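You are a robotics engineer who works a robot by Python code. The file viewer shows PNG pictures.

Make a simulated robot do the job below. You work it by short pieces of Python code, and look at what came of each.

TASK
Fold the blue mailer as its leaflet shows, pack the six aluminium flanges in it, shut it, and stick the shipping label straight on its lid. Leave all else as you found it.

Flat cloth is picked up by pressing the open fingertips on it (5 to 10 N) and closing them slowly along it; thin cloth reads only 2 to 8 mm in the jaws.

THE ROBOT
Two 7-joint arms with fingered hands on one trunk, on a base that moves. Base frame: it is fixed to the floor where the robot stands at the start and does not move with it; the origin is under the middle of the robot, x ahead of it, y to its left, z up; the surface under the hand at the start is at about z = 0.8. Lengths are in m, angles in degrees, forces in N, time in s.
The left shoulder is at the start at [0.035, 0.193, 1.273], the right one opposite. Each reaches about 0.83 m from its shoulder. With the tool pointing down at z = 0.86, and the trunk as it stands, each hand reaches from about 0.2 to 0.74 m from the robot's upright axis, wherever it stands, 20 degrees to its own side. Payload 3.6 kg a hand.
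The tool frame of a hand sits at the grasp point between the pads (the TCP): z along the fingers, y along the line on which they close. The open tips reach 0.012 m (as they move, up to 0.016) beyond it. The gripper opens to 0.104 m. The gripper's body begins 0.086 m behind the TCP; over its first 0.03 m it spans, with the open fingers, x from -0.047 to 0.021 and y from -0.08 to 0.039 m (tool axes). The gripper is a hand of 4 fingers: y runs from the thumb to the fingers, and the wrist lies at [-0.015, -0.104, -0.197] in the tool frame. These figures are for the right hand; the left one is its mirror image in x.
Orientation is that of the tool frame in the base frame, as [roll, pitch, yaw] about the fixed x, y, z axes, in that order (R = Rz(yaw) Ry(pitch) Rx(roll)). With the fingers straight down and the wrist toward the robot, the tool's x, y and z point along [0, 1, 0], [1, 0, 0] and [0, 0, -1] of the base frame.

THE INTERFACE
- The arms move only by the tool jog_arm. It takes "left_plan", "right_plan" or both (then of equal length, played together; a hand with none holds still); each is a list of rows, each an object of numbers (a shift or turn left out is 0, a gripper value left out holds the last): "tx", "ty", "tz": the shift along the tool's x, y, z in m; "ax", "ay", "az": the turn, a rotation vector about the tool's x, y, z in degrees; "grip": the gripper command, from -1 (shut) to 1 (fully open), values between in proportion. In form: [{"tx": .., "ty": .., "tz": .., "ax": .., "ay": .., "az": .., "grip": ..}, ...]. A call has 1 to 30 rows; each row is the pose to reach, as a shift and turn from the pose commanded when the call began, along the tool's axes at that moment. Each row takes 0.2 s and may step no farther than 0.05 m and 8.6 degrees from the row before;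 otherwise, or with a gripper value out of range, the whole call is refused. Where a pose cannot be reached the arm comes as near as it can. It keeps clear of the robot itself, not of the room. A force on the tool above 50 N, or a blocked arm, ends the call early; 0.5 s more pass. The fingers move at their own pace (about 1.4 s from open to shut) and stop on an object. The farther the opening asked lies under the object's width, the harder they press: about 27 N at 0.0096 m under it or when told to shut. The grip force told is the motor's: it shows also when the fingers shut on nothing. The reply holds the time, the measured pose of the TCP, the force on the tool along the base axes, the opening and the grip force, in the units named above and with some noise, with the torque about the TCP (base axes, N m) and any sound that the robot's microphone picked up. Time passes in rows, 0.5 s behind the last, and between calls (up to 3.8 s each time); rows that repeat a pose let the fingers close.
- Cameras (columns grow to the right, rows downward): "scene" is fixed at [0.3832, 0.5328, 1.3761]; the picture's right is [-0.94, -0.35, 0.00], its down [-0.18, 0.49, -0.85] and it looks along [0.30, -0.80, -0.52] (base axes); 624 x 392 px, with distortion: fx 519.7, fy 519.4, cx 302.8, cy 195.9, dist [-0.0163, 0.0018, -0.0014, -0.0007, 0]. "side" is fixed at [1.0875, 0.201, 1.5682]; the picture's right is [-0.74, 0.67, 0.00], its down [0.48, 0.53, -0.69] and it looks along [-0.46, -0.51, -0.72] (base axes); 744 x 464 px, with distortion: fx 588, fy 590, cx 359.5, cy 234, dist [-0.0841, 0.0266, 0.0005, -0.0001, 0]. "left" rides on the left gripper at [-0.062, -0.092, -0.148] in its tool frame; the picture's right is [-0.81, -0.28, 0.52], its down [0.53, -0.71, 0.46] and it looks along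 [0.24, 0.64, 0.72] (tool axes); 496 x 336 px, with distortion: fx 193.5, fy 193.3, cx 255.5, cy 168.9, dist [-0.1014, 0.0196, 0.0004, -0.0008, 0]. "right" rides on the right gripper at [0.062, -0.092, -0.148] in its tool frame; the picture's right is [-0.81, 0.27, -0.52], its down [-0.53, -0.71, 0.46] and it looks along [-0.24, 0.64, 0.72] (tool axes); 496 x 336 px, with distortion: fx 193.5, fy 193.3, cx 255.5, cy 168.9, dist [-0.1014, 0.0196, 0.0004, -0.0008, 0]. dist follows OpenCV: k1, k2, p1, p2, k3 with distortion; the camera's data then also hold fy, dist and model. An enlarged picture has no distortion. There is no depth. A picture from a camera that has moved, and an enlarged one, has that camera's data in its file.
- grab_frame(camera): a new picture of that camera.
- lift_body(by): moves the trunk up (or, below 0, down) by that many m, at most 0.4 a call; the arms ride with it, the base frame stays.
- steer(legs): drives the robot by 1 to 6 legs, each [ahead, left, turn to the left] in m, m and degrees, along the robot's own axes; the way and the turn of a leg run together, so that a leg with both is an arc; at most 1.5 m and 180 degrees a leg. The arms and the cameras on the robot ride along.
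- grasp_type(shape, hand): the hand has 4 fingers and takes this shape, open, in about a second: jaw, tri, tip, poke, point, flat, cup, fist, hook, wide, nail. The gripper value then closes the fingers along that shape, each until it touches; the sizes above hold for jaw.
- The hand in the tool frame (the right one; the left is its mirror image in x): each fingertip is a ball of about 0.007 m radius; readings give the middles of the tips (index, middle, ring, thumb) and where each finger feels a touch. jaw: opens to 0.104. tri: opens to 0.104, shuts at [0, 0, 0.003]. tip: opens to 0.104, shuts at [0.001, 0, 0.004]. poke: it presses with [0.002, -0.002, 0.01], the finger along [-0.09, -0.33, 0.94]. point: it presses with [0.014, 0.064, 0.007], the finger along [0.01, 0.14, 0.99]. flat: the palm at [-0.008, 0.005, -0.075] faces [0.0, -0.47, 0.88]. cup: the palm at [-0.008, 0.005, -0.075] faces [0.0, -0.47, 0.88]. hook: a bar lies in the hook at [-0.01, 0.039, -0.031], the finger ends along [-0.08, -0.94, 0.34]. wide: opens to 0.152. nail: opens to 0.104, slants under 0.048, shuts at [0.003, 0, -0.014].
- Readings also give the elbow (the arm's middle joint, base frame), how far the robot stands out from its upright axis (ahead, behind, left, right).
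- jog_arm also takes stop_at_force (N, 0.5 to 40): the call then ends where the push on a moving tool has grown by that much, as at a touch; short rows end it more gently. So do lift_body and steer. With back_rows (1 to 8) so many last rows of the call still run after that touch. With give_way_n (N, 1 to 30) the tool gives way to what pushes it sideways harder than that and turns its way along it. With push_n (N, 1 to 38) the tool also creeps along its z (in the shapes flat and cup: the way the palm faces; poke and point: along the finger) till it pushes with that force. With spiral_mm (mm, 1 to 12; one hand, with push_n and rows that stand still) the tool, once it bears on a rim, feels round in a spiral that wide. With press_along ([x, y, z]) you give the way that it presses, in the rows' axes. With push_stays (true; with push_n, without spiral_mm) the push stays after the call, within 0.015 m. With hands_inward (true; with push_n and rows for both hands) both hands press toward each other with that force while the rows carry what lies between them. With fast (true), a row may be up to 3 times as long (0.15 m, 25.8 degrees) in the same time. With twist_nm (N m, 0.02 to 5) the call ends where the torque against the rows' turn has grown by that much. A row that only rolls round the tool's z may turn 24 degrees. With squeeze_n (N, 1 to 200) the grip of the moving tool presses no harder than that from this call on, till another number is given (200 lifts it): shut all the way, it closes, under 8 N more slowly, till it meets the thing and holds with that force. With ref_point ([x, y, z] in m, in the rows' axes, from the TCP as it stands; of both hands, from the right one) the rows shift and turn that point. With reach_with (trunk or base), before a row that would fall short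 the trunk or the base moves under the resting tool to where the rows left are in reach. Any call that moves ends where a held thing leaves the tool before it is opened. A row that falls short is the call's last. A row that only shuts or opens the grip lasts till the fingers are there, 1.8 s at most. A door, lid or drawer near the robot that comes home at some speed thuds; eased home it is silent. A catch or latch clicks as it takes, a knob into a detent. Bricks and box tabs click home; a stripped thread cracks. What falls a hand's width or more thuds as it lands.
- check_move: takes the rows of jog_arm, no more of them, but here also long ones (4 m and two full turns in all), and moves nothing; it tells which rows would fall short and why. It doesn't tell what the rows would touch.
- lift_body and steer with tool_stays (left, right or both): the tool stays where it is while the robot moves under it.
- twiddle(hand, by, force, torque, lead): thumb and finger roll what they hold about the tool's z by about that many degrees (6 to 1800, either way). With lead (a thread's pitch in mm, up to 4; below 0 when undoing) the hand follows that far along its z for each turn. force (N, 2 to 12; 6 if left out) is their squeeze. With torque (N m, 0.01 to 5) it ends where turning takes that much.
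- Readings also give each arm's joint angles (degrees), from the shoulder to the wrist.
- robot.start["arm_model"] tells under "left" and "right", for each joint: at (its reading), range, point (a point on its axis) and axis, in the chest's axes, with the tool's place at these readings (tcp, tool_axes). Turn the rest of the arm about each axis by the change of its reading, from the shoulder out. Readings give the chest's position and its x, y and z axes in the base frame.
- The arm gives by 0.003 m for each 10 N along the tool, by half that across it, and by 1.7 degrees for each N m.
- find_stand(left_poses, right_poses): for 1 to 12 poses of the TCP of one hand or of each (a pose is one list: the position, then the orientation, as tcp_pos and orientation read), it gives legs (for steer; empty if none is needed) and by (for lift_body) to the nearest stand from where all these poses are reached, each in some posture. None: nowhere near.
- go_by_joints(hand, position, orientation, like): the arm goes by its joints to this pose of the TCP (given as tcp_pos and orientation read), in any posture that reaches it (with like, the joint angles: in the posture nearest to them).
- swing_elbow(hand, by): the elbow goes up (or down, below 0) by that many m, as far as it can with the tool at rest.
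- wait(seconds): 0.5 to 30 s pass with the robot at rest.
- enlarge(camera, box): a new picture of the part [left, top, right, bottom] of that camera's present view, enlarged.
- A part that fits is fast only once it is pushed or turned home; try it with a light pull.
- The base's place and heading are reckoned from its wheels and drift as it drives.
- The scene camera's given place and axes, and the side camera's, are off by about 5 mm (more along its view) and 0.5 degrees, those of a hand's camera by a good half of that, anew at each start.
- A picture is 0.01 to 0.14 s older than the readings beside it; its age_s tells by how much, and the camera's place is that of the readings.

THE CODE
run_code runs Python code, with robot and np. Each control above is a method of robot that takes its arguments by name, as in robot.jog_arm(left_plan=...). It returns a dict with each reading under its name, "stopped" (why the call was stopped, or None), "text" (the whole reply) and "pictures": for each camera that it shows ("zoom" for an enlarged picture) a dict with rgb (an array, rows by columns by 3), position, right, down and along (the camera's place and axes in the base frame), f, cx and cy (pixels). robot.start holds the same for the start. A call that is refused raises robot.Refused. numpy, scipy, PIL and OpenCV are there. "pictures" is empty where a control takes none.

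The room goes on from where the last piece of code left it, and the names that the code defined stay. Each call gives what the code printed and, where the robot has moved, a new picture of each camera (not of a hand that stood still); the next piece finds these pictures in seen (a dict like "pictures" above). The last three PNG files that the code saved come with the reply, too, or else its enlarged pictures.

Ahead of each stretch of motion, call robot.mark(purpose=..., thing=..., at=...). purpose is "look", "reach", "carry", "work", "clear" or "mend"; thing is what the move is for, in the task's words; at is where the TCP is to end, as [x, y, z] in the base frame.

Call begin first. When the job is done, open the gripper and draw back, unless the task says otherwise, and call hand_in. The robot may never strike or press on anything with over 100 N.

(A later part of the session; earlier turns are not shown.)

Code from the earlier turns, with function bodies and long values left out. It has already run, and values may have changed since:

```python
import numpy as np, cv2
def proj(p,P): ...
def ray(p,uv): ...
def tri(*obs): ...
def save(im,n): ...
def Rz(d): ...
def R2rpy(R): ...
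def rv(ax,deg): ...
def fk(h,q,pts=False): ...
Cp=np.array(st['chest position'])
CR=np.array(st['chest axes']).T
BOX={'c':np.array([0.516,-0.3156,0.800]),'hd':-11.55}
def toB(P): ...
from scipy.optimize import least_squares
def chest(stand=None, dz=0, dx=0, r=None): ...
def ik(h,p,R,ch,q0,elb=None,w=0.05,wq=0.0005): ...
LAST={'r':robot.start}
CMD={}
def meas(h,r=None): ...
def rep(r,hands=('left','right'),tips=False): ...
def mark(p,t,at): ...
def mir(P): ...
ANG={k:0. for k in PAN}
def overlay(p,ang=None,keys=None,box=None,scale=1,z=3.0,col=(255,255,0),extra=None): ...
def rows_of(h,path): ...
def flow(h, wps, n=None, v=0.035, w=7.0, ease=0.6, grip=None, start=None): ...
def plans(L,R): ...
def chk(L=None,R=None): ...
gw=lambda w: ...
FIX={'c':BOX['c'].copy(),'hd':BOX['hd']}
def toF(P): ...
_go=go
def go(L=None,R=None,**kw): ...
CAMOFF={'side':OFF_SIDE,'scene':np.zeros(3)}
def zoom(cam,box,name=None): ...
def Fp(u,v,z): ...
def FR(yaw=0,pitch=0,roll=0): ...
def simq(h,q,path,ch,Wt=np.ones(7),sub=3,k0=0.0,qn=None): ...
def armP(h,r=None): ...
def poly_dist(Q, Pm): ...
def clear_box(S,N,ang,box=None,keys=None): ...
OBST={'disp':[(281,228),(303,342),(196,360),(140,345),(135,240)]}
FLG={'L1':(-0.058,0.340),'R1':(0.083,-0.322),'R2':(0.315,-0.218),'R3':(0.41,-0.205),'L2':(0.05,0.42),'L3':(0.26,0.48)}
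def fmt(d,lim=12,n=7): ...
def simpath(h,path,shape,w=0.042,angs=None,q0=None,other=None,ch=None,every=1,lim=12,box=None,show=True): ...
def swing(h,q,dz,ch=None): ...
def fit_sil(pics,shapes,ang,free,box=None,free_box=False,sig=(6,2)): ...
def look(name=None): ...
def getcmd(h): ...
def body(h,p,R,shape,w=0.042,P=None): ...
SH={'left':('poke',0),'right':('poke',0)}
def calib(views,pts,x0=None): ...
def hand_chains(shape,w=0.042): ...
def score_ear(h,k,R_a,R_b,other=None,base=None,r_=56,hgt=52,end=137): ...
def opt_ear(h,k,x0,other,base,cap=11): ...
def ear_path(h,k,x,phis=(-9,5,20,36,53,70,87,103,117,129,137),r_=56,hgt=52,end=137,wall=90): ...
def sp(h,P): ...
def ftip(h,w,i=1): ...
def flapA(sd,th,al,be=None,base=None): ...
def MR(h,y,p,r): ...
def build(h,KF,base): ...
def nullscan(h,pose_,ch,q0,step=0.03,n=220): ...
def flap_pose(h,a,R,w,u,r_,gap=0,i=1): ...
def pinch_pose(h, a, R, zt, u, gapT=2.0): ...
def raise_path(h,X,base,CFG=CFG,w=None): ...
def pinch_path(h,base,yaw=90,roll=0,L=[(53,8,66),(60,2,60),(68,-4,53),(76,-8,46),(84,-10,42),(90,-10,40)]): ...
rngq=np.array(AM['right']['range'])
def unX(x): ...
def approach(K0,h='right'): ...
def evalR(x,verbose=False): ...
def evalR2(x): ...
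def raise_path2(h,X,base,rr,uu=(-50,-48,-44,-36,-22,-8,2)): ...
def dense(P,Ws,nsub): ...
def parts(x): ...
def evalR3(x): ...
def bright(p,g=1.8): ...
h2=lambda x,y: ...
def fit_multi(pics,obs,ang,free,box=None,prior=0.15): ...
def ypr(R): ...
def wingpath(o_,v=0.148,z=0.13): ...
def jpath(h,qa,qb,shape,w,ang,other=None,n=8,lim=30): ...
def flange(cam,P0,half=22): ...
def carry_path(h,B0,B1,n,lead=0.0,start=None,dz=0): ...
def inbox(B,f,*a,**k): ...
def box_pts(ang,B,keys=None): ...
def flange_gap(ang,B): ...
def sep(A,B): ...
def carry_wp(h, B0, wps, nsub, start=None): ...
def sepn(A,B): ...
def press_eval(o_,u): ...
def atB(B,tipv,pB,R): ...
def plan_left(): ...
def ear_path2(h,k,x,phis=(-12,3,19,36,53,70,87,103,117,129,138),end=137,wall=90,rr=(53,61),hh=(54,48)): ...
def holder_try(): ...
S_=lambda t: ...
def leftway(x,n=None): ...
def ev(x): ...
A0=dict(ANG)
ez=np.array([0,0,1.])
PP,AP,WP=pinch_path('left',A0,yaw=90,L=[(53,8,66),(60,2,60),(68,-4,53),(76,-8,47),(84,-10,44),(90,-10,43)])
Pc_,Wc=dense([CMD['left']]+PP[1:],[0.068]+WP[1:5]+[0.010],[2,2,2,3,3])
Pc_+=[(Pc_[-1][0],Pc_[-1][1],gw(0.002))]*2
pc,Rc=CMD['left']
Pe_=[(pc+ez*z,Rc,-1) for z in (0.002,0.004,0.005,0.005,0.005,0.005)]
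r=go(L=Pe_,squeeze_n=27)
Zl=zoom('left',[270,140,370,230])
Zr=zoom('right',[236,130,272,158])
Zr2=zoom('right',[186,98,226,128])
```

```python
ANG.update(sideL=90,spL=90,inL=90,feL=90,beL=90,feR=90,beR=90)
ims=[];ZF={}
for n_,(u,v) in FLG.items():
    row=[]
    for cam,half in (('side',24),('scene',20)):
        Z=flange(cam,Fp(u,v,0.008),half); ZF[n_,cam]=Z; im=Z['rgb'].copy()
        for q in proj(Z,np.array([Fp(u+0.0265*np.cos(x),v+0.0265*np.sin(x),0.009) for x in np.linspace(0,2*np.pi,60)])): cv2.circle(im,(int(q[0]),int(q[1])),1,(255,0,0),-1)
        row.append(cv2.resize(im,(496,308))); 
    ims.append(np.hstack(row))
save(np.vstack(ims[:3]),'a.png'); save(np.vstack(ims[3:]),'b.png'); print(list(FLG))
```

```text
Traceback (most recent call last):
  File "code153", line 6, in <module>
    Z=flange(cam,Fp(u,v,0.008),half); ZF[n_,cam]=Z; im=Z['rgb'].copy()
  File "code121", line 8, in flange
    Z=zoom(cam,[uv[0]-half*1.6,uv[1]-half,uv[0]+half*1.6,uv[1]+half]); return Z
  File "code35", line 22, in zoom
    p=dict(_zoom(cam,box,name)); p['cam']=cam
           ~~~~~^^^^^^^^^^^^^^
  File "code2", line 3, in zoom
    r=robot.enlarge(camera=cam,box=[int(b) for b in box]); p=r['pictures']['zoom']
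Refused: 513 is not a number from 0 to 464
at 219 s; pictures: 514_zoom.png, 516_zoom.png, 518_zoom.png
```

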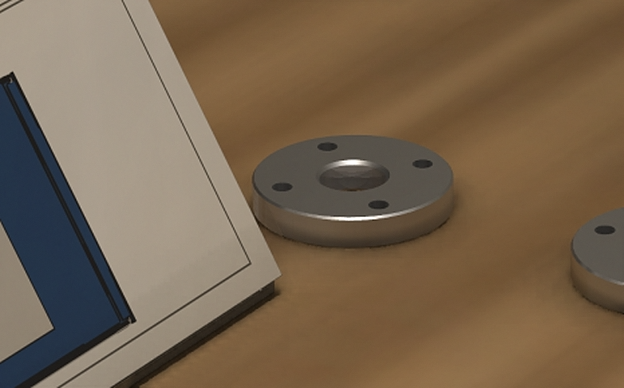

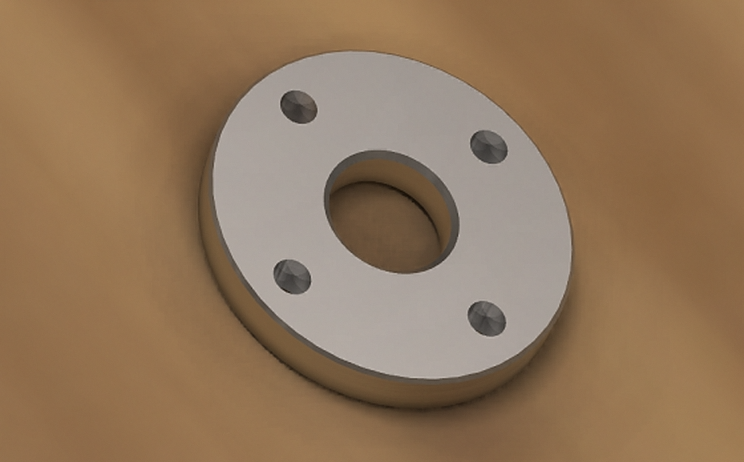

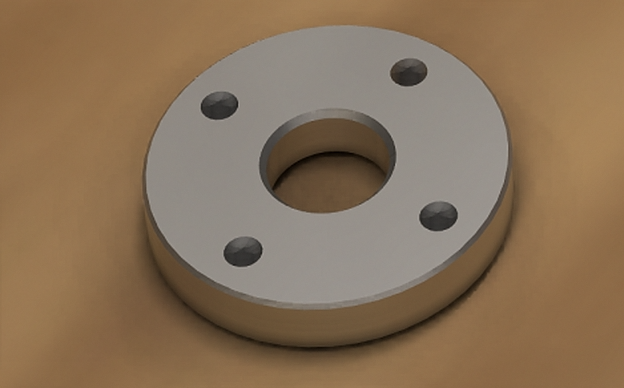

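```python
SZ={'side':(744,464),'scene':(624,392),'left':(496,336),'right':(496,336)}
def flange_pic(cam,P0,half=24):
    p=robot.grab_frame(camera=cam)['pictures'][cam]; d=P0-p['position']
    if d@p['along']<0.3*np.linalg.norm(d): return None
    uv=proj(p,np.array([P0]))[0]; w_,h_=SZ[cam]
    if not(8<uv[0]<w_-8 and 8<uv[1]<h_-8): return None
    half=max(14,0.042*p['f']/np.linalg.norm(d))
    return zoom(cam,[max(0,uv[0]-half*1.5),max(0,uv[1]-half),min(w_,uv[0]+half*1.5),min(h_,uv[1]+half)])
def rect(Z,u,v,z,hw=0.045,res=0.00025):
    g=np.arange(-hw,hw,res); U,V=np.meshgrid(u-g,v-g,indexing='ij'); P=FIX['c']+np.c_[U.ravel(),V.ravel(),np.full(U.size,z)]@Rz(FIX['hd']).T
    uv=proj(Z,P).reshape(len(g),len(g),2).astype(np.float32); return cv2.remap(Z['rgb'],uv[...,0],uv[...,1],cv2.INTER_LINEAR),g
def find_flange(Z,u,v,z=0.009):
    im,g=rect(Z,u,v,z); G=im.astype(np.float32).mean(2); D=(cv2.GaussianBlur(G,(0,0),14)-cv2.GaussianBlur(G,(0,0),5))/(cv2.GaussianBlur(G,(0,0),14)+5); best=(-9,)
    n=len(g); m=100
    for rb in (72,74,76,78):
        for a in np.arange(0,90,2.):
            S=np.min([D[m+int(round(rb*np.cos(t))):n-m+int(round(rb*np.cos(t))),m+int(round(rb*np.sin(t))):n-m+int(round(rb*np.sin(t)))] for t in np.radians(a+90*np.arange(4))],0)+0.3*np.sum([D[m+int(round(rb*np.cos(t))):n-m+int(round(rb*np.cos(t))),m+int(round(rb*np.sin(t))):n-m+int(round(rb*np.sin(t)))] for t in np.radians(a+90*np.arange(4))],0)
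            j=np.unravel_index(S.argmax(),S.shape)
            if S[j]>best[0]: best=(S[j],j[0]+m,j[1]+m,rb,a)
    s,i,j,rb,a=best; im=im.copy(); cv2.circle(im,(int(j),int(i)),106,(255,0,0),1); cv2.circle(im,(int(j),int(i)),2,(255,0,0),-1)
    return (u-g[i],v-g[j]),s,rb*0.25,im
rows=[];FM={}
for cam in ('side','scene'):
    row=[]
    for n_,(u,v) in FLG.items():
        Z=flange_pic(cam,Fp(u,v,0.009))
        if Z is None: row.append(np.zeros((240,240,3),np.uint8)); continue
        c,s,rb,im=find_flange(Z,u,v); FM[n_,cam]=c; print(n_,cam,np.round(np.array(c)*1000,1),round(float(s),2),rb); row.append(cv2.resize(im,(240,240)))
    rows.append(np.hstack(row))
save(np.vstack(rows),'a.png'); print(list(FLG),CAMOFF)
Z=zoom('scene',[50,20,290,240],'b.png'); Z=zoom('side',[0,150,300,464],'c.png')
```

```text
L1 side [-52.  352.7] 0.9 19.5
R1 side [  78.5 -321.3] 0.86 19.5
R2 side [ 308.7 -219.8] 0.9 19.5
R3 side [ 403.7 -211.8] 0.36 19.5
L2 side [ 47.5 418.7] 0.84 19.5
L1 scene [-47.8 349. ] 1.15 19.5
R1 scene [ 103. -304.] 0.21 18.5
R2 scene [ 313.2 -228. ] 0.77 19.5
R3 scene [ 409.5 -221. ] 0.68 19.5
L2 scene [ 52.2 414.2] 1.0 19.5
L3 scene [258.8 472.7] 0.74 19.5
['L1', 'R1', 'R2', 'R3', 'L2', 'L3'] {'side': array([ 0.0017, -0.0003,  0.    ]), 'scene': array([0., 0., 0.])}
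at 219 s; pictures: a.png, b.png, c.png
```

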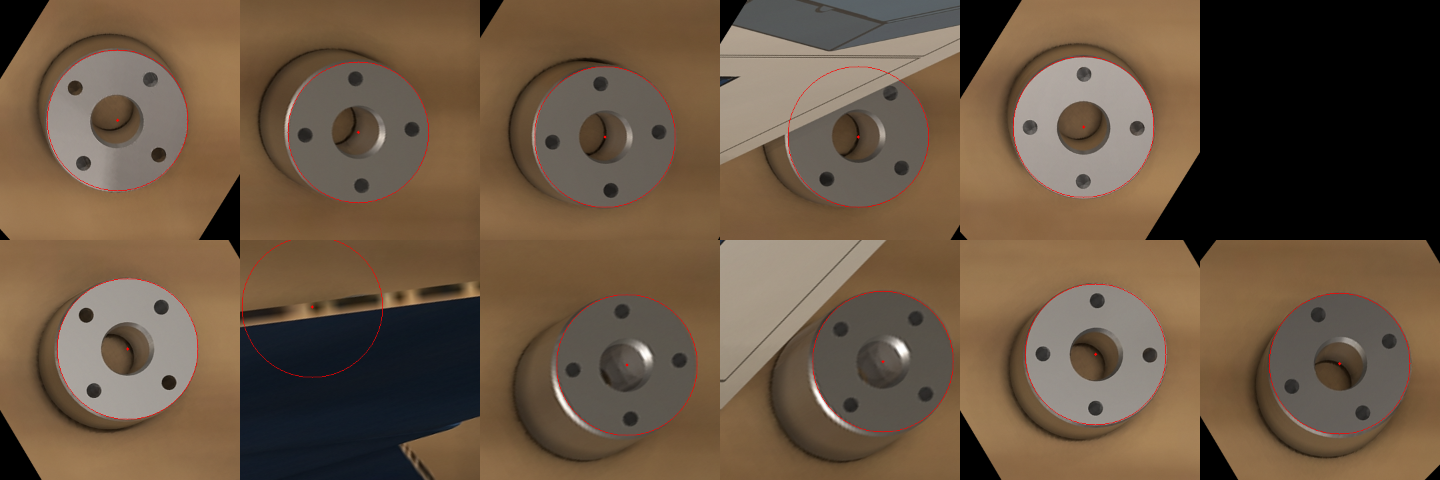

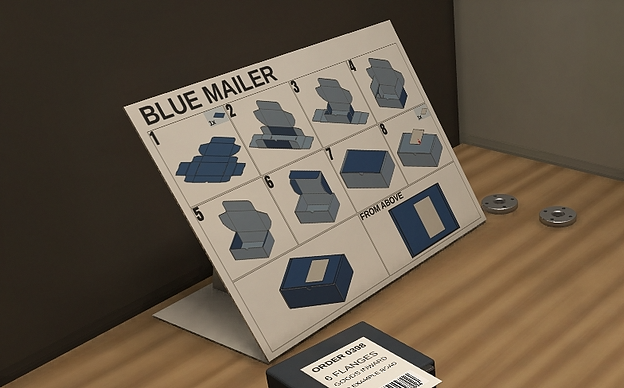

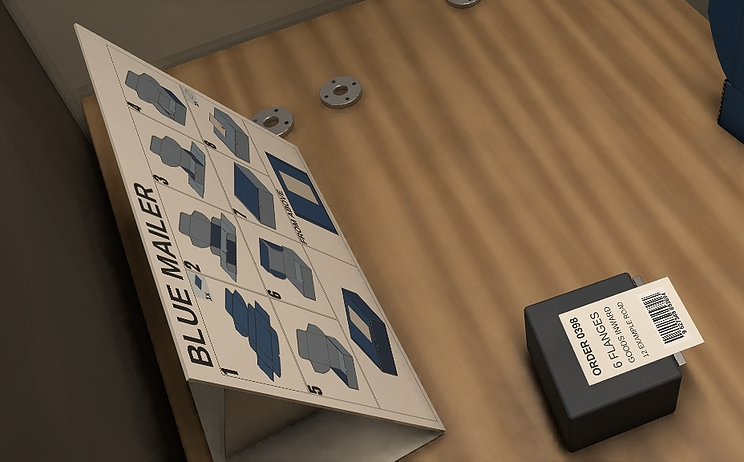

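```python
for n_ in FLG:
    FLG[n_]=FM[n_,'side'] if (n_,'side') in FM else (FM[n_,'scene'][0]-0.0045,FM[n_,'scene'][1]+0.0043)
Zs=zoom('scene',[50,20,290,240]); Zd=zoom('side',[0,150,300,464])
LEAF=[]
for a_,b_ in (((487,224),(305,148)),((271,360),(444,431)),((125,105),(188,379)),((389,20),(76,24))):
    P=tri((Zs,a_),(Zd,b_)); P=P[0] if isinstance(P,tuple) else P; LEAF.append(toF(P)); print((toF(P)*1000).round(0))
LEAF=np.array(LEAF)
def P7(p,R): return [float(x) for x in p]+[float(x) for x in R2rpy(R)]
def gp(u,v,z,yaw,pitch=0,roll=0): return (Fp(u,v,z),FR(yaw,pitch,roll))
for pit in (0,12):
  for bu in (0.03,):
    Lp=[gp(*FLG['L1'],0.011,-10),gp(*FLG['L2'],0.011,0),gp(*FLG['L3'],0.011,15,pit),gp(bu,0.06,0.015,-20),gp(bu,0.06,0.11,-20)]
    Rp_=[gp(*FLG['R1'],0.011,-10),gp(*FLG['R2'],0.011,0,pit),gp(*FLG['R3'],0.011,0,pit),gp(bu,-0.01,0.015,20),gp(bu,-0.01,0.11,20)]
    r_=robot.find_stand(left_poses=[P7(*x) for x in Lp],right_poses=[P7(*x) for x in Rp_]); print(pit,bu,r_['text'])
print(toF([0.1046,-0.1185,0.8]))
```

```text
[ 382. -147.    9.]
[393. 263.  11.]
[542. 262. 271.]
[ 540. -158.  268.]
0 0.03 legs: None
by: None
12 0.03 legs: [[0.0, -0.075, 0.0], [0.0, 0.0, 15.0]]
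by: -0.3
[-0.4454  0.1227  0.    ]
at 219 s; pictures: scene, side, 545_zoom.png, 546_zoom.png
```

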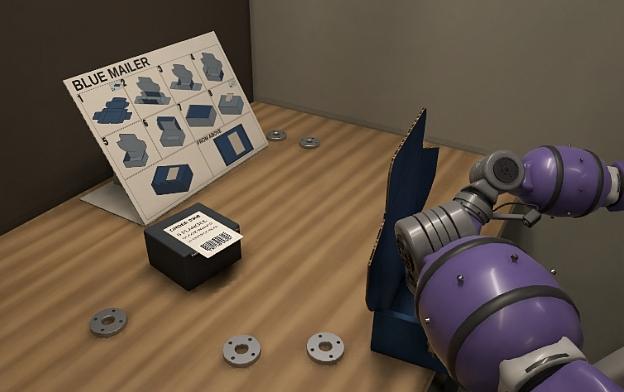

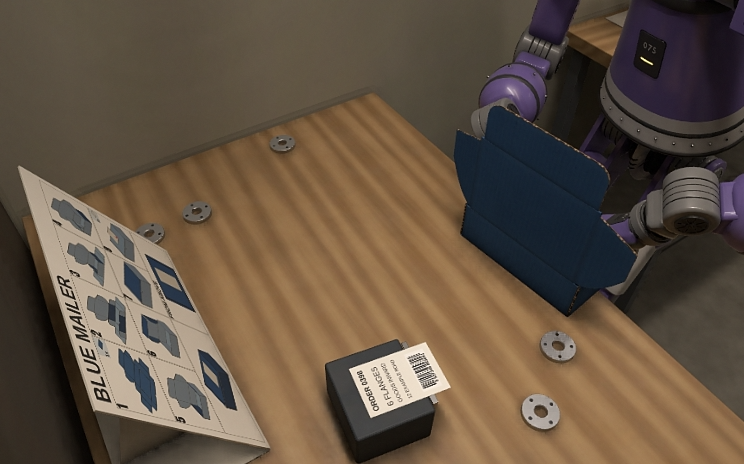

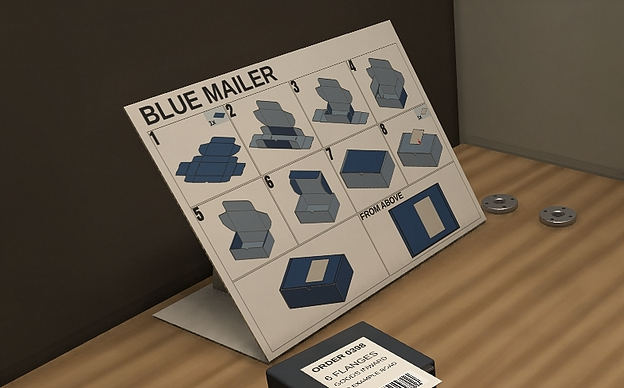

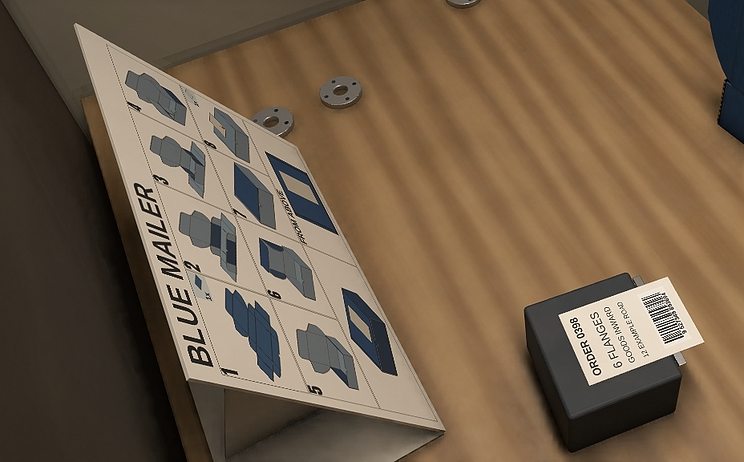

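```python
Zw=zoom('side',[540,0,744,260],'a.png')
cp,cR=chest(r=LAST['r']); print(toF(cp),Zw['rgb'].shape)
im=Zw['rgb'].copy()
for d_,rad,col in ((0.25,0.12,(255,0,0)),(0.30,0.12,(0,255,0)),(0.35,0.12,(255,255,0))):
    P=np.array([cp+cR@np.array([rad*np.cos(t),rad*np.sin(t),-d_]) for t in np.linspace(0,2*np.pi,80)])
    for q in proj(Zw,P): cv2.circle(im,(int(q[0]),int(q[1])),1,col,-1)
save(im,'a.png')
for nm,L_,R_ in (('R3',[],[gp(*FLG['R3'],0.011,0,0)]),('R3p10',[],[gp(*FLG['R3'],0.011,0,10)]),('R2',[],[gp(*FLG['R2'],0.011,0,0)]),('R1',[],[gp(*FLG['R1'],0.011,-10,0)]),('L3',[gp(*FLG['L3'],0.011,15,0)],[])):
    kw={}
    if L_: kw['left_poses']=[P7(*x) for x in L_]
    if R_: kw['right_poses']=[P7(*x) for x in R_]
    print(nm,robot.find_stand(**kw)['text'].replace('\n',' '))
print({k:v for k,v in robot.start.items() if k in ('stands out','chest position','chest axes','trunk travel left (down, up)')})
```

```text
[-0.4301  0.1233  0.4775] (462, 744, 3)
R3 legs: [[0.15, -0.075, 0.0], [0.0, 0.0, 15.0]] by: -0.2
R3p10 legs: [[0.15, -0.075, 0.0], [0.0, 0.0, 15.0]] by: -0.2
R2 legs: [[0.15, -0.075, 0.0]] by: -0.1
R1 legs: [] by: -0.1
L3 legs: [[0.075, 0.075, 0.0]] by: -0.1
{'trunk travel left (down, up)': [-0.496, 0.04], 'stands out': [0.551, 0.26, 0.426, 0.573], 'chest position': [0.0171, 0.0003, 1.2788], 'chest axes': [[0.961, 0.0, -0.2764], [0.0, 1.0, 0.0], [0.2764, 0.0, 0.961]]}
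at 219 s; pictures: scene, side, a.png
```

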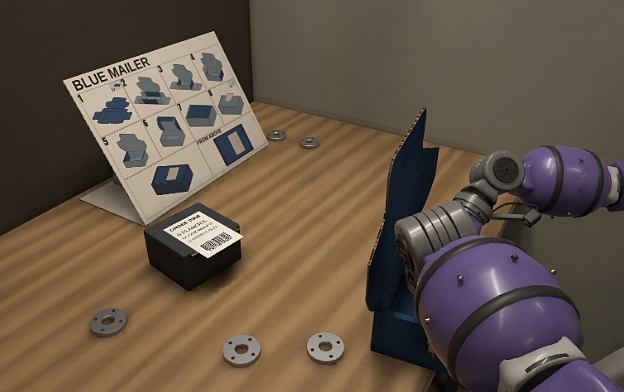

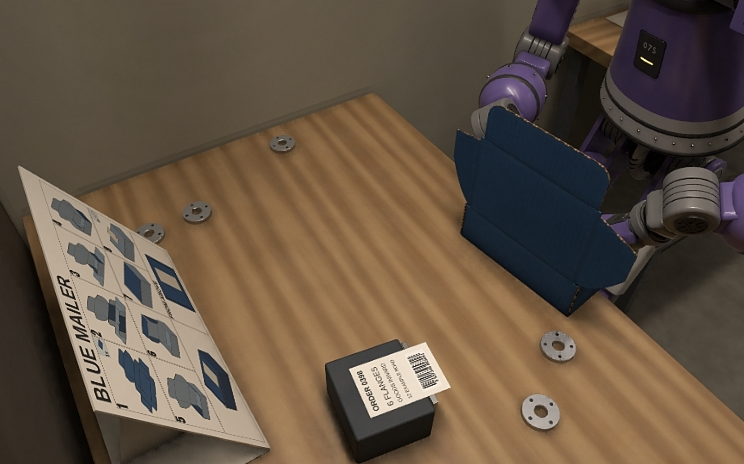

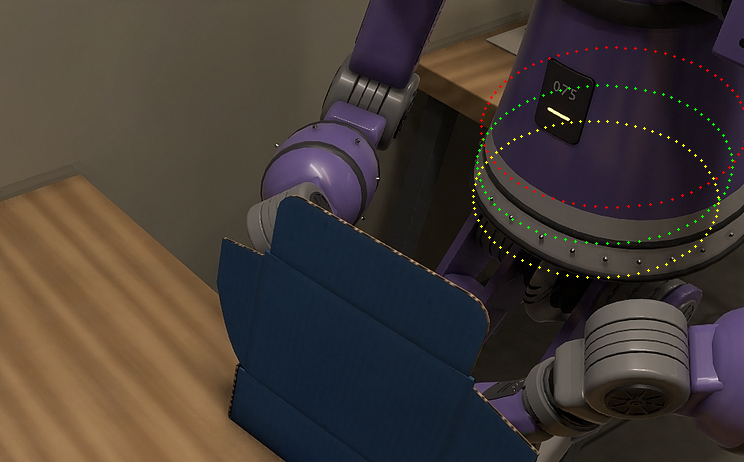

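```python
pts=[(476,188),(489,217),(520,247),(560,270),(610,282),(660,281),(710,268),(743,250)]
for tilt in (0,8,16):
    def res(x):
        Rt=Rz(FIX['hd']-1.6)@rv([0,1,0],tilt); c=Fp(x[0],0.1235,x[1]); e=[]
        for q in pts:
            d=ray(Zw,q); n=Rt[:,2]; t=((c-Zw['position'])@n)/(d@n); e.append(np.linalg.norm(Zw['position']+d*t-c)-x[2])
        return np.array(e)*1000
    s=least_squares(res,[-0.5,0.17,0.14]); print(tilt,s.x.round(3),np.abs(s.fun).max().round(1),'front u',round(s.x[0]+s.x[2]*np.cos(np.radians(tilt)),3),'z',round(s.x[1]-s.x[2]*np.sin(np.radians(tilt)),3))
for n_,o_ in (('R3',(0,0)),('R2',(0,0)),('R1',(-10,0))):
    p,R=gp(*FLG[n_],0.011,*o_); print(robot.check_move(right_plan=rows_of('right',[(Fp(0,-0.2,0.15),R),(p,R)]))['text'].split('\n')[0])
```

```text
0 [-0.571  0.109  0.139] 6.6 front u -0.431 z 0.109
8 [-0.579  0.122  0.142] 2.6 front u -0.438 z 0.102
16 [-0.587  0.138  0.149] 3.4 front u -0.443 z 0.097
right hand would fall short: row 2 (row 2: the arm is stretched; short by 0.176 m and 0.0 degrees; no clear posture reaches the last pose from here; it does with the base 0.2 m ahead and 0.0 to the left and the trunk moved by -0.15; with reach_with the robot looks for a place from which the rows are in reach)
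right hand would fall short: row 2 (row 2: the arm is stretched; short by 0.09 m and 0.0 degrees; the last pose is in reach with the trunk moved by -0.2 m; with reach_with the robot looks for a place from which the rows are in reach)
right hand would fall short: row 1, 2 (row 1: joint 5, 7 at its end (1 is at the shoulder); short by 0.037 m and 9.0 degrees; another posture of the arm reaches the last pose; with reach_with the robot looks for a place from which the rows are in reach)
at 219 s; pictures: scene, side
```

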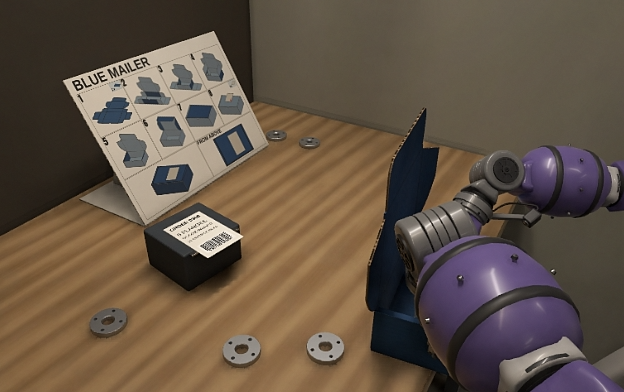

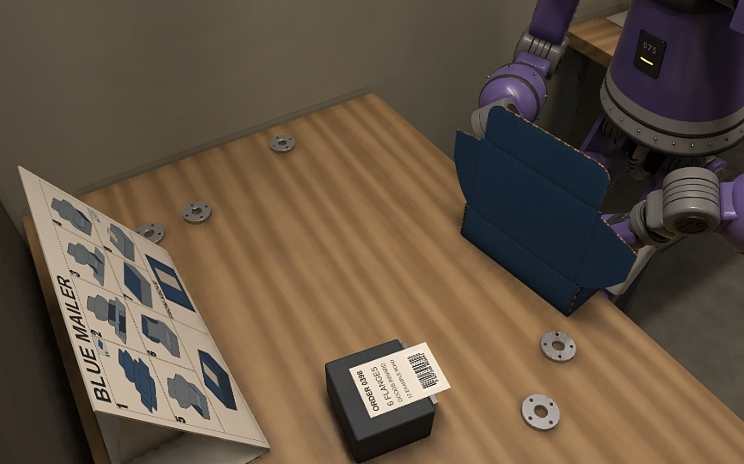

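```python
print(getcmd('left'),getcmd('right')); ch=chest(r=LAST['r']); BOX0=dict(BOX)
def clear_room(S,N,r=None):
    Q=toF(S[:,:3]); out={}; rad=S[:,3]
    def add(k,d):
        for g in set(N[d<0.03]): out[(k,g)]=d[N==g].min()*1000
    add('wall',Q[:,1]+0.405-rad)
    add('table',np.hypot(np.maximum(-0.199-Q[:,0],0),np.maximum(Q[:,2],0)+np.maximum(-0.09-Q[:,2],0))-rad)
    add('disp',np.hypot(poly_dist(Q[:,:2],np.array(OBST['disp'])/1000),np.maximum(Q[:,2]-0.083,0))-rad)
    add('label',np.hypot(poly_dist(Q[:,:2],LABF),np.abs(Q[:,2]-0.079))-rad-0.002)
    add('bench',Q[:,0]+0.81-rad+np.maximum(Q[:,2]-0.25,0))
    e1=np.array([0,1.,0]); e2=LEAF[3]-LEAF[0]; e2[1]=0; e2/=np.linalg.norm(e2); n=np.cross(e1,e2); D=Q-LEAF[0]
    add('leaf',np.hypot(poly_dist(np.c_[D@e1,D@e2],np.array([[-0.012,-0.01],[0.412,-0.01],[0.412,0.305],[-0.012,0.305]])),D@n)-rad-0.003)
    for nm,(u,v) in FLG.items(): add(nm,np.hypot(np.maximum(np.hypot(Q[:,0]-u,Q[:,1]-v)-0.0265,0),np.maximum(Q[:,2]-0.009,0))-rad)
    return out
LABF=toF(np.array([[0.821,-0.114,0.88],[0.847,-0.044,0.88],[0.741,-0.005,0.88],[0.715,-0.075,0.88]]))[:,:2]; print(LABF)
f0=toF(CMD['left'][0]); g=(CMD['left'][0]-BOX0['c'])@Rz(BOX0['hd'])
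BOX1={'c':Fp(-0.015,0.045,0),'hd':FIX['hd']-9}; f1=toF(BOX1['c']+Rz(BOX1['hd'])@g); print(f0,f1)
LC,BS=carry_wp('left',BOX0,[(f0[0]+0.025,f0[1]-0.055,3,-0.001),(f1[0],f1[1],-9,-0.001)],[4,8])
pr=meas('right')[0]; Rr0=CMD['right'][1]
RC=flow('right',[(pr+ez*0.04,Rr0),(pr+ez*0.092+Rz(FIX['hd'])@np.array([-0.004,-0.012,0]),Rr0),(Fp(-0.16,0.02,0.125),FR(60,14,-8)),(Fp(-0.13,-0.08,0.14),FR(45,10,-5))],n=17)
pad=5; LC2=[(CMD['left'][0],CMD['left'][1],-1)]*pad+LC; BS2=[BOX0]*pad+BS
oL=simq('left',LAST['r']['left_joint angles'],LC2,ch); oR=simq('right',LAST['r']['right_joint angles'],RC,ch)
for i in range(len(RC)):
    A=body('left',LC2[i][0],LC2[i][1],'jaw',0.008,oL[i][1]); B_=body('right',RC[i][0],RC[i][1],'poke',0,oR[i][1]); d=clear_box(*B_,ANG,BS2[i]); d.update(clear_room(*B_))
    print(i,oL[i][0].round(0).astype(int),oR[i][0].round(0).astype(int),round(oL[i][2]*1000),round(oR[i][2]*1000),round(toF(oR[i][1][3])[1]*1000),fmt(d,18,2),sepn(A,B_)[0],flange_gap(ANG,BS2[i]))
print(robot.check_move(**plans(LC2,RC))['text'].split('\n')[0])
```

```text
[-1.96   -2.1936  0.7447] [ -2.2111  -2.6494 -12.2303]
[[0.2589 0.2537]
 [0.2722 0.3272]
 [0.161  0.3468]
 [0.1477 0.2733]]
[-0.1951  0.3022  0.0468] [-0.0057  0.1593  0.0468]
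0 [   7   56  -24  130 -120   68  140] [   9   13  -30  110 -132   58  117] 0 0 -126 base/index2:-3 table/index2:0 53 {'L1': 39}
1 [   7   56  -24  130 -120   68  140] [   9   13  -30  112 -133   60  119] 0 0 -126 base/index2:12 table/index2:15 48 {'L1': 39}
2 [   7   56  -24  130 -120   68  140] [  10   13  -30  116 -134   63  122] 0 0 -125 lid/ring1:17 lid/ring0:17 47 {'L1': 39}
3 [   7   56  -24  130 -120   68  140] [  10   13  -29  119 -135   66  125] 0 0 -125 lid/ring1:18 lid/ring0:18 50 {'L1': 39}
4 [   7   56  -24  130 -120   68  140] [  11   13  -28  124 -135   70  129] 0 0 -128  56 {'L1': 39}
5 [   9   54  -26  130 -122   70  141] [  11   14  -27  128 -135   72  132] 0 0 -132  56 {'L1': 44}
6 [  12   51  -28  129 -123   72  141] [   8   15  -25  131 -137   72  135] 0 0 -138  61 {'L1': 50}
7 [  15   48  -30  128 -124   74  141] [   4   17  -21  135 -138   72  137] 0 0 -151  72 {}
8 [  18   45  -32  126 -125   76  141] [   0   20  -16  138 -137   71  138] 0 0 -167  88 {}
9 [  22   42  -35  124 -125   79  140] [  -3   22  -10  141 -135   70  139] 0 0 -182  105 {}
10 [  26   39  -36  121 -125   81  139] [  -6   24   -5  142 -133   69  140] 0 0 -192  121 {}
11 [  31   35  -38  116 -125   82  137] [  -7   25    0  142 -131   69  142] 0 0 -200  133 {}
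12 [  35   32  -40  110 -124   84  135] [  -7   26    4  142 -129   70  144] 0 0 -206  146 {}
13 [  40   28  -41  104 -123   84  132] [  -7   27    7  142 -128   71  146] 0 0 -212  158 {}
14 [  44   25  -42   97 -122   85  128] [  -7   28   10  141 -127   72  147] 0 0 -217  170 {}
15 [  48   22  -42   90 -121   85  124] [  -6   28   11  140 -126   72  148] 0 0 -221  181 {}
16 [  51   19  -43   84 -121   85  121] [  -5   29   13  139 -125   73  149] 0 0 -224  191 {}
every row is in reach
at 219 s; pictures: scene, side
```

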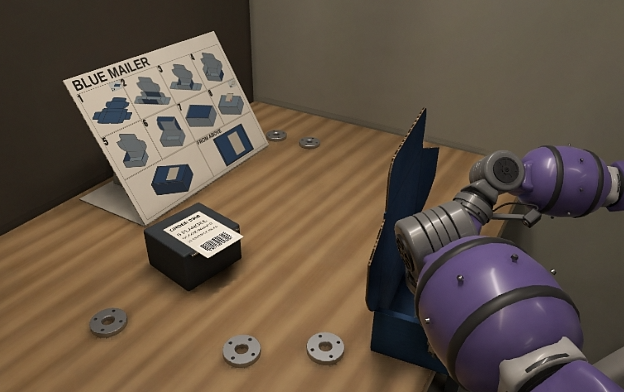

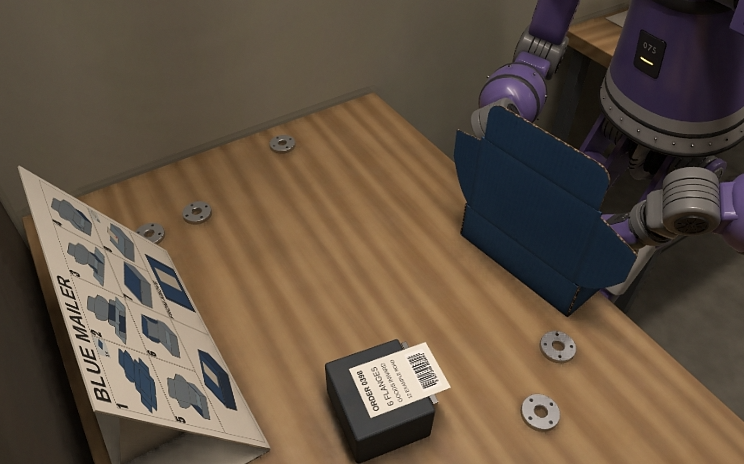

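```python
import inspect
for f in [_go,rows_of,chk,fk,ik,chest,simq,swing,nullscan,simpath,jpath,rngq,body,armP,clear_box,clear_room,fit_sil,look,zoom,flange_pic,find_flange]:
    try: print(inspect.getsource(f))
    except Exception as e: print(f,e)
for a,b in zip(LC2,RC):
    print((toF(a[0])*1000).round(0),a[2:] ,'|',(toF(b[0])*1000).round(0),b[2:])
print(LAST['r']['text'])
```

```text
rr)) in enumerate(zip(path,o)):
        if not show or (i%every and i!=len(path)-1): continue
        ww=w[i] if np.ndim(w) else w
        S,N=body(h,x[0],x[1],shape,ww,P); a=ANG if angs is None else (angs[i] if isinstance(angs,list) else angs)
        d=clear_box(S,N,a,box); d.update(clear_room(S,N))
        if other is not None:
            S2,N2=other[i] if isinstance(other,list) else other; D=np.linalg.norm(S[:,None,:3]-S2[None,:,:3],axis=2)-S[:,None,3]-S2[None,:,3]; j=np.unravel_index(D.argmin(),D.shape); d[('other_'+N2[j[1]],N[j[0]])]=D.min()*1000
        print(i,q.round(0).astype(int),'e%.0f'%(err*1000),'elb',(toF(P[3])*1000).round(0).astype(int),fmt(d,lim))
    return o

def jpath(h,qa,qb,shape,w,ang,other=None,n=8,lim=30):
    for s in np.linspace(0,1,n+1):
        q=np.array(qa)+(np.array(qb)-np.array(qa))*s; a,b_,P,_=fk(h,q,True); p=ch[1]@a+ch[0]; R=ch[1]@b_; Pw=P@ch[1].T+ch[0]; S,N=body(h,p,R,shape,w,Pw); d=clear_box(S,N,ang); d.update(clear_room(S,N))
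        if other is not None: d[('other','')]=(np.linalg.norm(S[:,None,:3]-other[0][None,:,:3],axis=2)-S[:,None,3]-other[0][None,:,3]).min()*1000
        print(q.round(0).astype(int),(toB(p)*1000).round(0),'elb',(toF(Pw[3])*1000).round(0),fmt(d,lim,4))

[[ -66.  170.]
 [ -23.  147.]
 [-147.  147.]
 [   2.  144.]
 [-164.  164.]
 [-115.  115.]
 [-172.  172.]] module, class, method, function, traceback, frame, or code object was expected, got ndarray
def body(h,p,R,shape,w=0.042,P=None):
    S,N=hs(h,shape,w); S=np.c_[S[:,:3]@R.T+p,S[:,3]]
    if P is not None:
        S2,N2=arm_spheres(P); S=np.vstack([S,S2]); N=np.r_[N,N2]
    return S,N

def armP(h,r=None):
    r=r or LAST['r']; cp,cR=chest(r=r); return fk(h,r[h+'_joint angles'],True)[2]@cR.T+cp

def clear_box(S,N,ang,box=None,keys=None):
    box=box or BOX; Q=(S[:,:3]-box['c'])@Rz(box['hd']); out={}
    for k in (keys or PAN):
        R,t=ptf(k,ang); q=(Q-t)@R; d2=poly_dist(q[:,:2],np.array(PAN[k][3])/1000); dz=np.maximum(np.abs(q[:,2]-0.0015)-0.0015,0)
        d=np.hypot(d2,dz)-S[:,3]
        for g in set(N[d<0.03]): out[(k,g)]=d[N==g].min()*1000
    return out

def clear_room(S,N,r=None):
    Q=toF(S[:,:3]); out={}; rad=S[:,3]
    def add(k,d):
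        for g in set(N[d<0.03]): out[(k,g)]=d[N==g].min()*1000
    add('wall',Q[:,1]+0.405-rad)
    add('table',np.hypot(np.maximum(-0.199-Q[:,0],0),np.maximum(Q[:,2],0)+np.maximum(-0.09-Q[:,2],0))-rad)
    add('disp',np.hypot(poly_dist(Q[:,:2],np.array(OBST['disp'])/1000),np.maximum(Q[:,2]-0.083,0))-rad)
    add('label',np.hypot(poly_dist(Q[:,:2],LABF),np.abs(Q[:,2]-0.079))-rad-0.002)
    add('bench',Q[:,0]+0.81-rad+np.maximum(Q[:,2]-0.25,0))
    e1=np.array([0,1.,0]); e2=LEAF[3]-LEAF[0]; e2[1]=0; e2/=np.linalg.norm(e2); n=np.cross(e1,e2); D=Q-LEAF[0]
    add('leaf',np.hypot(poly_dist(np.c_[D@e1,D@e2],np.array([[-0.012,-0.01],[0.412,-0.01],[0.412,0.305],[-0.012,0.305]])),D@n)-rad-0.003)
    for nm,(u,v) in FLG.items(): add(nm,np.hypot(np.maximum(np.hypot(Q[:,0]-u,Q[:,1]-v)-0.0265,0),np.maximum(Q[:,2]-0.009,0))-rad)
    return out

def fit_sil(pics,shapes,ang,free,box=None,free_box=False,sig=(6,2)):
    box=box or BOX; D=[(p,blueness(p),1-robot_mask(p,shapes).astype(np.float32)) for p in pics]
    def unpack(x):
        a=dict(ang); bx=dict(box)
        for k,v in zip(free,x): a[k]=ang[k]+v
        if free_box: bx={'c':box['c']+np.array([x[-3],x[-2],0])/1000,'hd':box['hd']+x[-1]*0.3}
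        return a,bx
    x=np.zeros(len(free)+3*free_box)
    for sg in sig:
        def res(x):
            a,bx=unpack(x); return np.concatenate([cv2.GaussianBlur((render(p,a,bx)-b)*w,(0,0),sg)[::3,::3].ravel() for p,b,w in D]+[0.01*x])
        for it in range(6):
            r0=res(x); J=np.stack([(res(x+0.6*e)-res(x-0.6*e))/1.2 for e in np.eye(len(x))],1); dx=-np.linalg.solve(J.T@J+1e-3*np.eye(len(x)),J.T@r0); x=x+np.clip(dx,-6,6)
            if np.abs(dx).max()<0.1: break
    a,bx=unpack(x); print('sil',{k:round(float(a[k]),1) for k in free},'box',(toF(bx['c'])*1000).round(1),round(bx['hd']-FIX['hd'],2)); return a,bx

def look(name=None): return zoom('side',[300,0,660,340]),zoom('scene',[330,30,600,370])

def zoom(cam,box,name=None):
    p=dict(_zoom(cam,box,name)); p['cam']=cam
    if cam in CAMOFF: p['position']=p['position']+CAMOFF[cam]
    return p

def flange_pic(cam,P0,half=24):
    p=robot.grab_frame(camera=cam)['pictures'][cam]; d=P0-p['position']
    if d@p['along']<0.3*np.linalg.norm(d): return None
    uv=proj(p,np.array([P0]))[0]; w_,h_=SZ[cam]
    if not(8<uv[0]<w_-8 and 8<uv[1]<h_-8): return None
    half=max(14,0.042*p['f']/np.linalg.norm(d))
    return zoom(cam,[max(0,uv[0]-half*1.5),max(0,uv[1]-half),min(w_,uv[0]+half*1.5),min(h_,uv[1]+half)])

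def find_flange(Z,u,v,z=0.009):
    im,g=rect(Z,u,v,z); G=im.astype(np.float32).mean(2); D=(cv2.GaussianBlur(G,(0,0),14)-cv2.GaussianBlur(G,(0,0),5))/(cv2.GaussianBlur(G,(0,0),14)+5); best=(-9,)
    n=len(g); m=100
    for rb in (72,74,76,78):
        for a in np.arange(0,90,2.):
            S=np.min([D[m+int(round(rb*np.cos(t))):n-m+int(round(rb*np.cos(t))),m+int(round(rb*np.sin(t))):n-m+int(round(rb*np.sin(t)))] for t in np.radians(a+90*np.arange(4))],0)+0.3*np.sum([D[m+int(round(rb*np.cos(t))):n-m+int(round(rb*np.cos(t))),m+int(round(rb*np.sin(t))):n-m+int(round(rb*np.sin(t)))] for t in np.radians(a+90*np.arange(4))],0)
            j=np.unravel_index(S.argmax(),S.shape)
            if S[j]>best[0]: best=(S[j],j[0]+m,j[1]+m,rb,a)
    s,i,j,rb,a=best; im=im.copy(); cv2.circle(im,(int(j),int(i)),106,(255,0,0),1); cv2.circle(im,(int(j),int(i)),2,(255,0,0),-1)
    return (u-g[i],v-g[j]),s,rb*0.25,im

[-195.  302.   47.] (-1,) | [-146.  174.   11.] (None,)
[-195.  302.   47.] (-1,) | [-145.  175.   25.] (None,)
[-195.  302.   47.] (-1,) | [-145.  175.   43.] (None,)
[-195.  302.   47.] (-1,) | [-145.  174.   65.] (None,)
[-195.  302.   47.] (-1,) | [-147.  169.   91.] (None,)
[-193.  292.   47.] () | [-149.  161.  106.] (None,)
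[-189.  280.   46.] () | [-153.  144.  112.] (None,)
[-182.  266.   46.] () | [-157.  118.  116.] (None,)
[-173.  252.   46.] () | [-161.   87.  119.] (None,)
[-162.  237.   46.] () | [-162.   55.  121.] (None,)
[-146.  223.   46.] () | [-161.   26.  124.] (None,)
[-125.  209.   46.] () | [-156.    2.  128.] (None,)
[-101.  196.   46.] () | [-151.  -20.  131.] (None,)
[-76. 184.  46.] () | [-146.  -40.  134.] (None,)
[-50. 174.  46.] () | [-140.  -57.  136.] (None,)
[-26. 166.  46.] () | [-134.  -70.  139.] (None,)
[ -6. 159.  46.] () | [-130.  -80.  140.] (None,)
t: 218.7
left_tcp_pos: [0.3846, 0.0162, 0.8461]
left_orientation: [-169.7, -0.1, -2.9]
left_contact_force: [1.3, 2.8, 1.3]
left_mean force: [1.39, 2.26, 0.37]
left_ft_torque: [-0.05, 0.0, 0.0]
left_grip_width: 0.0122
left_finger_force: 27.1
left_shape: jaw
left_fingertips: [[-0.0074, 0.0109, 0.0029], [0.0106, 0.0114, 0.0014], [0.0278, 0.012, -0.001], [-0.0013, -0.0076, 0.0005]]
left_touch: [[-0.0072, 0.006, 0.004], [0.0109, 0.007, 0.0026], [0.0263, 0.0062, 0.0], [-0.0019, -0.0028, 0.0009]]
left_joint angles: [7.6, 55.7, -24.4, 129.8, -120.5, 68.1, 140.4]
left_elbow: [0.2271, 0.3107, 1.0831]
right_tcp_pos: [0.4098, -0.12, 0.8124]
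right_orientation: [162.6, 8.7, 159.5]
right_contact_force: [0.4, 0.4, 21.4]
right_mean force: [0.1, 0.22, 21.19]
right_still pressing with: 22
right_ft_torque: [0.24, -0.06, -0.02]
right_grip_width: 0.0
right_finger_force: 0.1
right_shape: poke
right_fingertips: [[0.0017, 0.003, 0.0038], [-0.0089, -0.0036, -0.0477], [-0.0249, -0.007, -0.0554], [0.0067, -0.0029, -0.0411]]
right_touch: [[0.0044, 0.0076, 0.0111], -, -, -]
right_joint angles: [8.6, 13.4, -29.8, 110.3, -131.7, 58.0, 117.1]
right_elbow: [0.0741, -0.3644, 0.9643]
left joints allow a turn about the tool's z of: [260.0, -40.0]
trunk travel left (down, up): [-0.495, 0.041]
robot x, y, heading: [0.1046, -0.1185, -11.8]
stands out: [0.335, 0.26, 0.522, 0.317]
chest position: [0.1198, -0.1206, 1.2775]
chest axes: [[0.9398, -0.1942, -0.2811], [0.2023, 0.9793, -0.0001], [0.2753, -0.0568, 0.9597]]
at 219 s; pictures: none, as the robot has not moved
```

```python
mark('carry','blue mailer',LC2[-1][0])
r=go(LC2,RC); rep(r,tips=True)
Z=[zoom('side',[200,40,620,400]),zoom('scene',[200,30,600,370])]
```

```text
t 222.6 stopped: None
  left tcpB [160.6 -52.6  46. ] F [-1.2 -0.2  1.9] w 0.0114 ff 27.2 elbowB [-0.014  0.207  0.236] q [  51   19  -43   84 -121   86  121]
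    tipsB [[150.5, -60.2, 41.2], [168.3, -66.1, 43.1], [183.9, -69.3, 46.6], [161.5, -45.0, 46.9]]
  right tcpB [   7.1 -271.2  143.9] F [-0.1 -0.5  0. ] w 0.0 ff 0.0 elbowB [-0.368 -0.367  0.203] q [  -5   28   13  140 -126   75  150]
    tipsB [[7.4, -268.9, 140.7], [0.4, -281.5, 191.0], [5.9, -296.5, 199.5], [-7.1, -268.5, 183.1]]
   | left_touch: [[-0.0069, 0.0065, 0.0043], [0.0115, 0.0056, 0.0018], [0.0277, 0.0043, -0.0013], [-0.001, -0.0044, -0.0004]]
   | left joints allow a turn about the tool's z of: [320.0, -50.0]
   | right joints allow a turn about the tool's z of: [10.0, -250.0]
   (resync right )
t 222.6 stopped: None
  left tcpB [160.6 -52.6  46. ] F [-1.2 -0.2  1.9] w 0.0114 ff 27.2 elbowB [-0.014  0.207  0.236] q [  51   19  -43   84 -121   86  121]
    tipsB [[150.5, -60.2, 41.2], [168.3, -66.1, 43.1], [183.9, -69.3, 46.6], [161.5, -45.0, 46.9]]
  right tcpB [   7.1 -271.2  143.9] F [-0.1 -0.5  0. ] w 0.0 ff 0.0 elbowB [-0.368 -0.367  0.203] q [  -5   28   13  140 -126   75  150]
    tipsB [[7.4, -268.9, 140.7], [0.4, -281.5, 191.0], [5.9, -296.5, 199.5], [-7.1, -268.5, 183.1]]
   | left_touch: [[-0.0069, 0.0065, 0.0043], [0.0115, 0.0056, 0.0018], [0.0277, 0.0043, -0.0013], [-0.001, -0.0044, -0.0004]]
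   | left joints allow a turn about the tool's z of: [320.0, -50.0]
   | right joints allow a turn about the tool's z of: [10.0, -250.0]
at 223 s; pictures: scene, right, left, side, 566_zoom.png, 567_zoom.png
```

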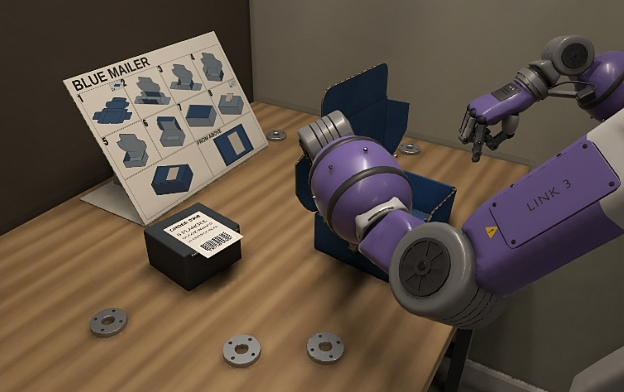

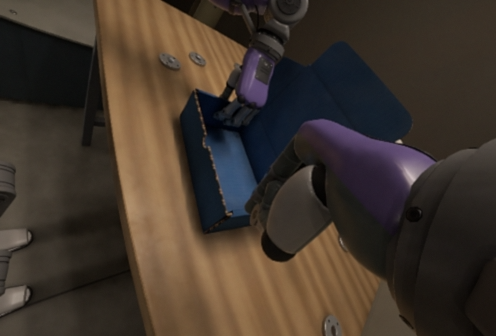

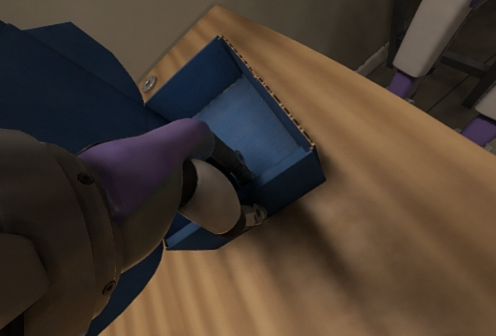

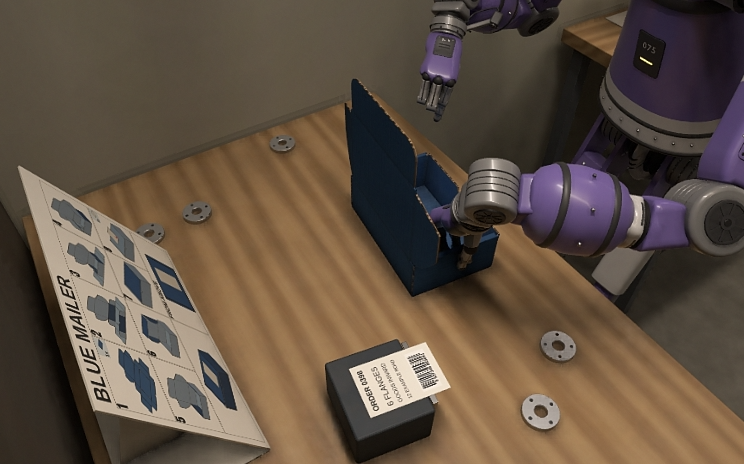

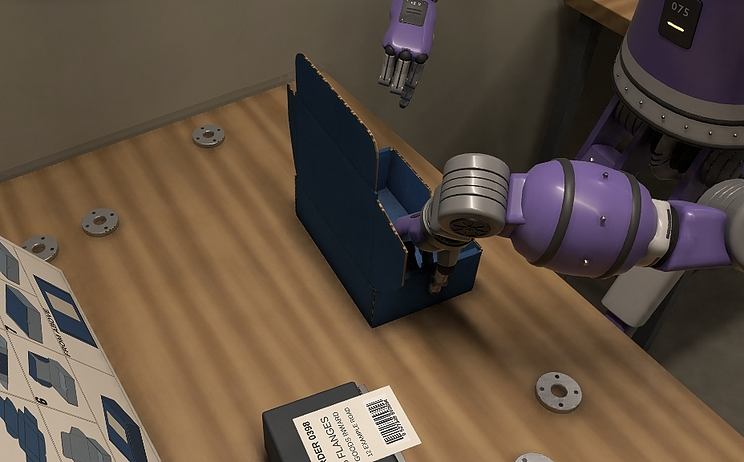

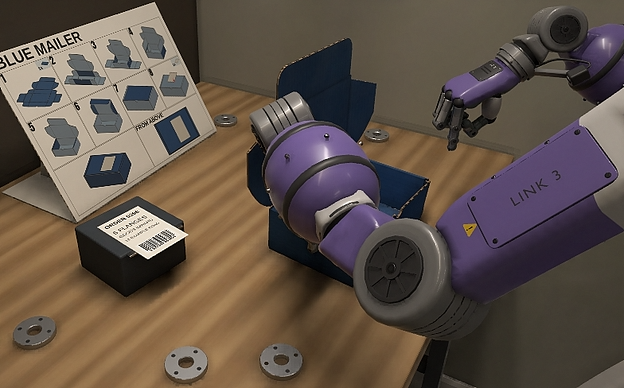

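```python
BOX.update({'c':Fp(-0.015,0.045,0),'hd':FIX['hd']-3})
print(SH)
a,bx=fit_sil(Z,SH,ANG,['lid','wingL','wingR'],free_box=True)
a2,bx2=fit_sil(Z[:1],SH,a,['lid','wingL','wingR','front','tuck'],box=bx,free_box=True)
```

```text
{'left': ('jaw', 0.0122), 'right': ('poke', 0)}
sil {'lid': -1.3, 'wingL': 2.7, 'wingR': 15.6} box [-12.3  41.4   0. ] -6.66
sil {'lid': 0.4, 'wingL': 2.7, 'wingR': 13.7, 'front': 91.2, 'tuck': -8.1} box [-13.6  41.3   0. ] -7.07
at 223 s; pictures: none, as the robot has not moved
```

```python
BOX.update({'c':Fp(-0.0136,0.0413,0),'hd':FIX['hd']-7.0}); ANG.update(lid=0,wingL=2.7,wingR=14.5,tuck=-4)
zr=zoom('right',[150,30,430,250]); zl=zoom('left',[110,10,360,270])
save(overlay(Z[0],ANG),'o1.png'); save(zr['rgb'],'o2.png'); save(zl['rgb'],'o3.png')
print(Cp,CR)
```

```text
[0.0171 0.0003 1.2788] [[ 0.961   0.      0.2764]
 [ 0.      1.      0.    ]
 [-0.2764  0.      0.961 ]]
at 223 s; pictures: o1.png, o2.png, o3.png
```

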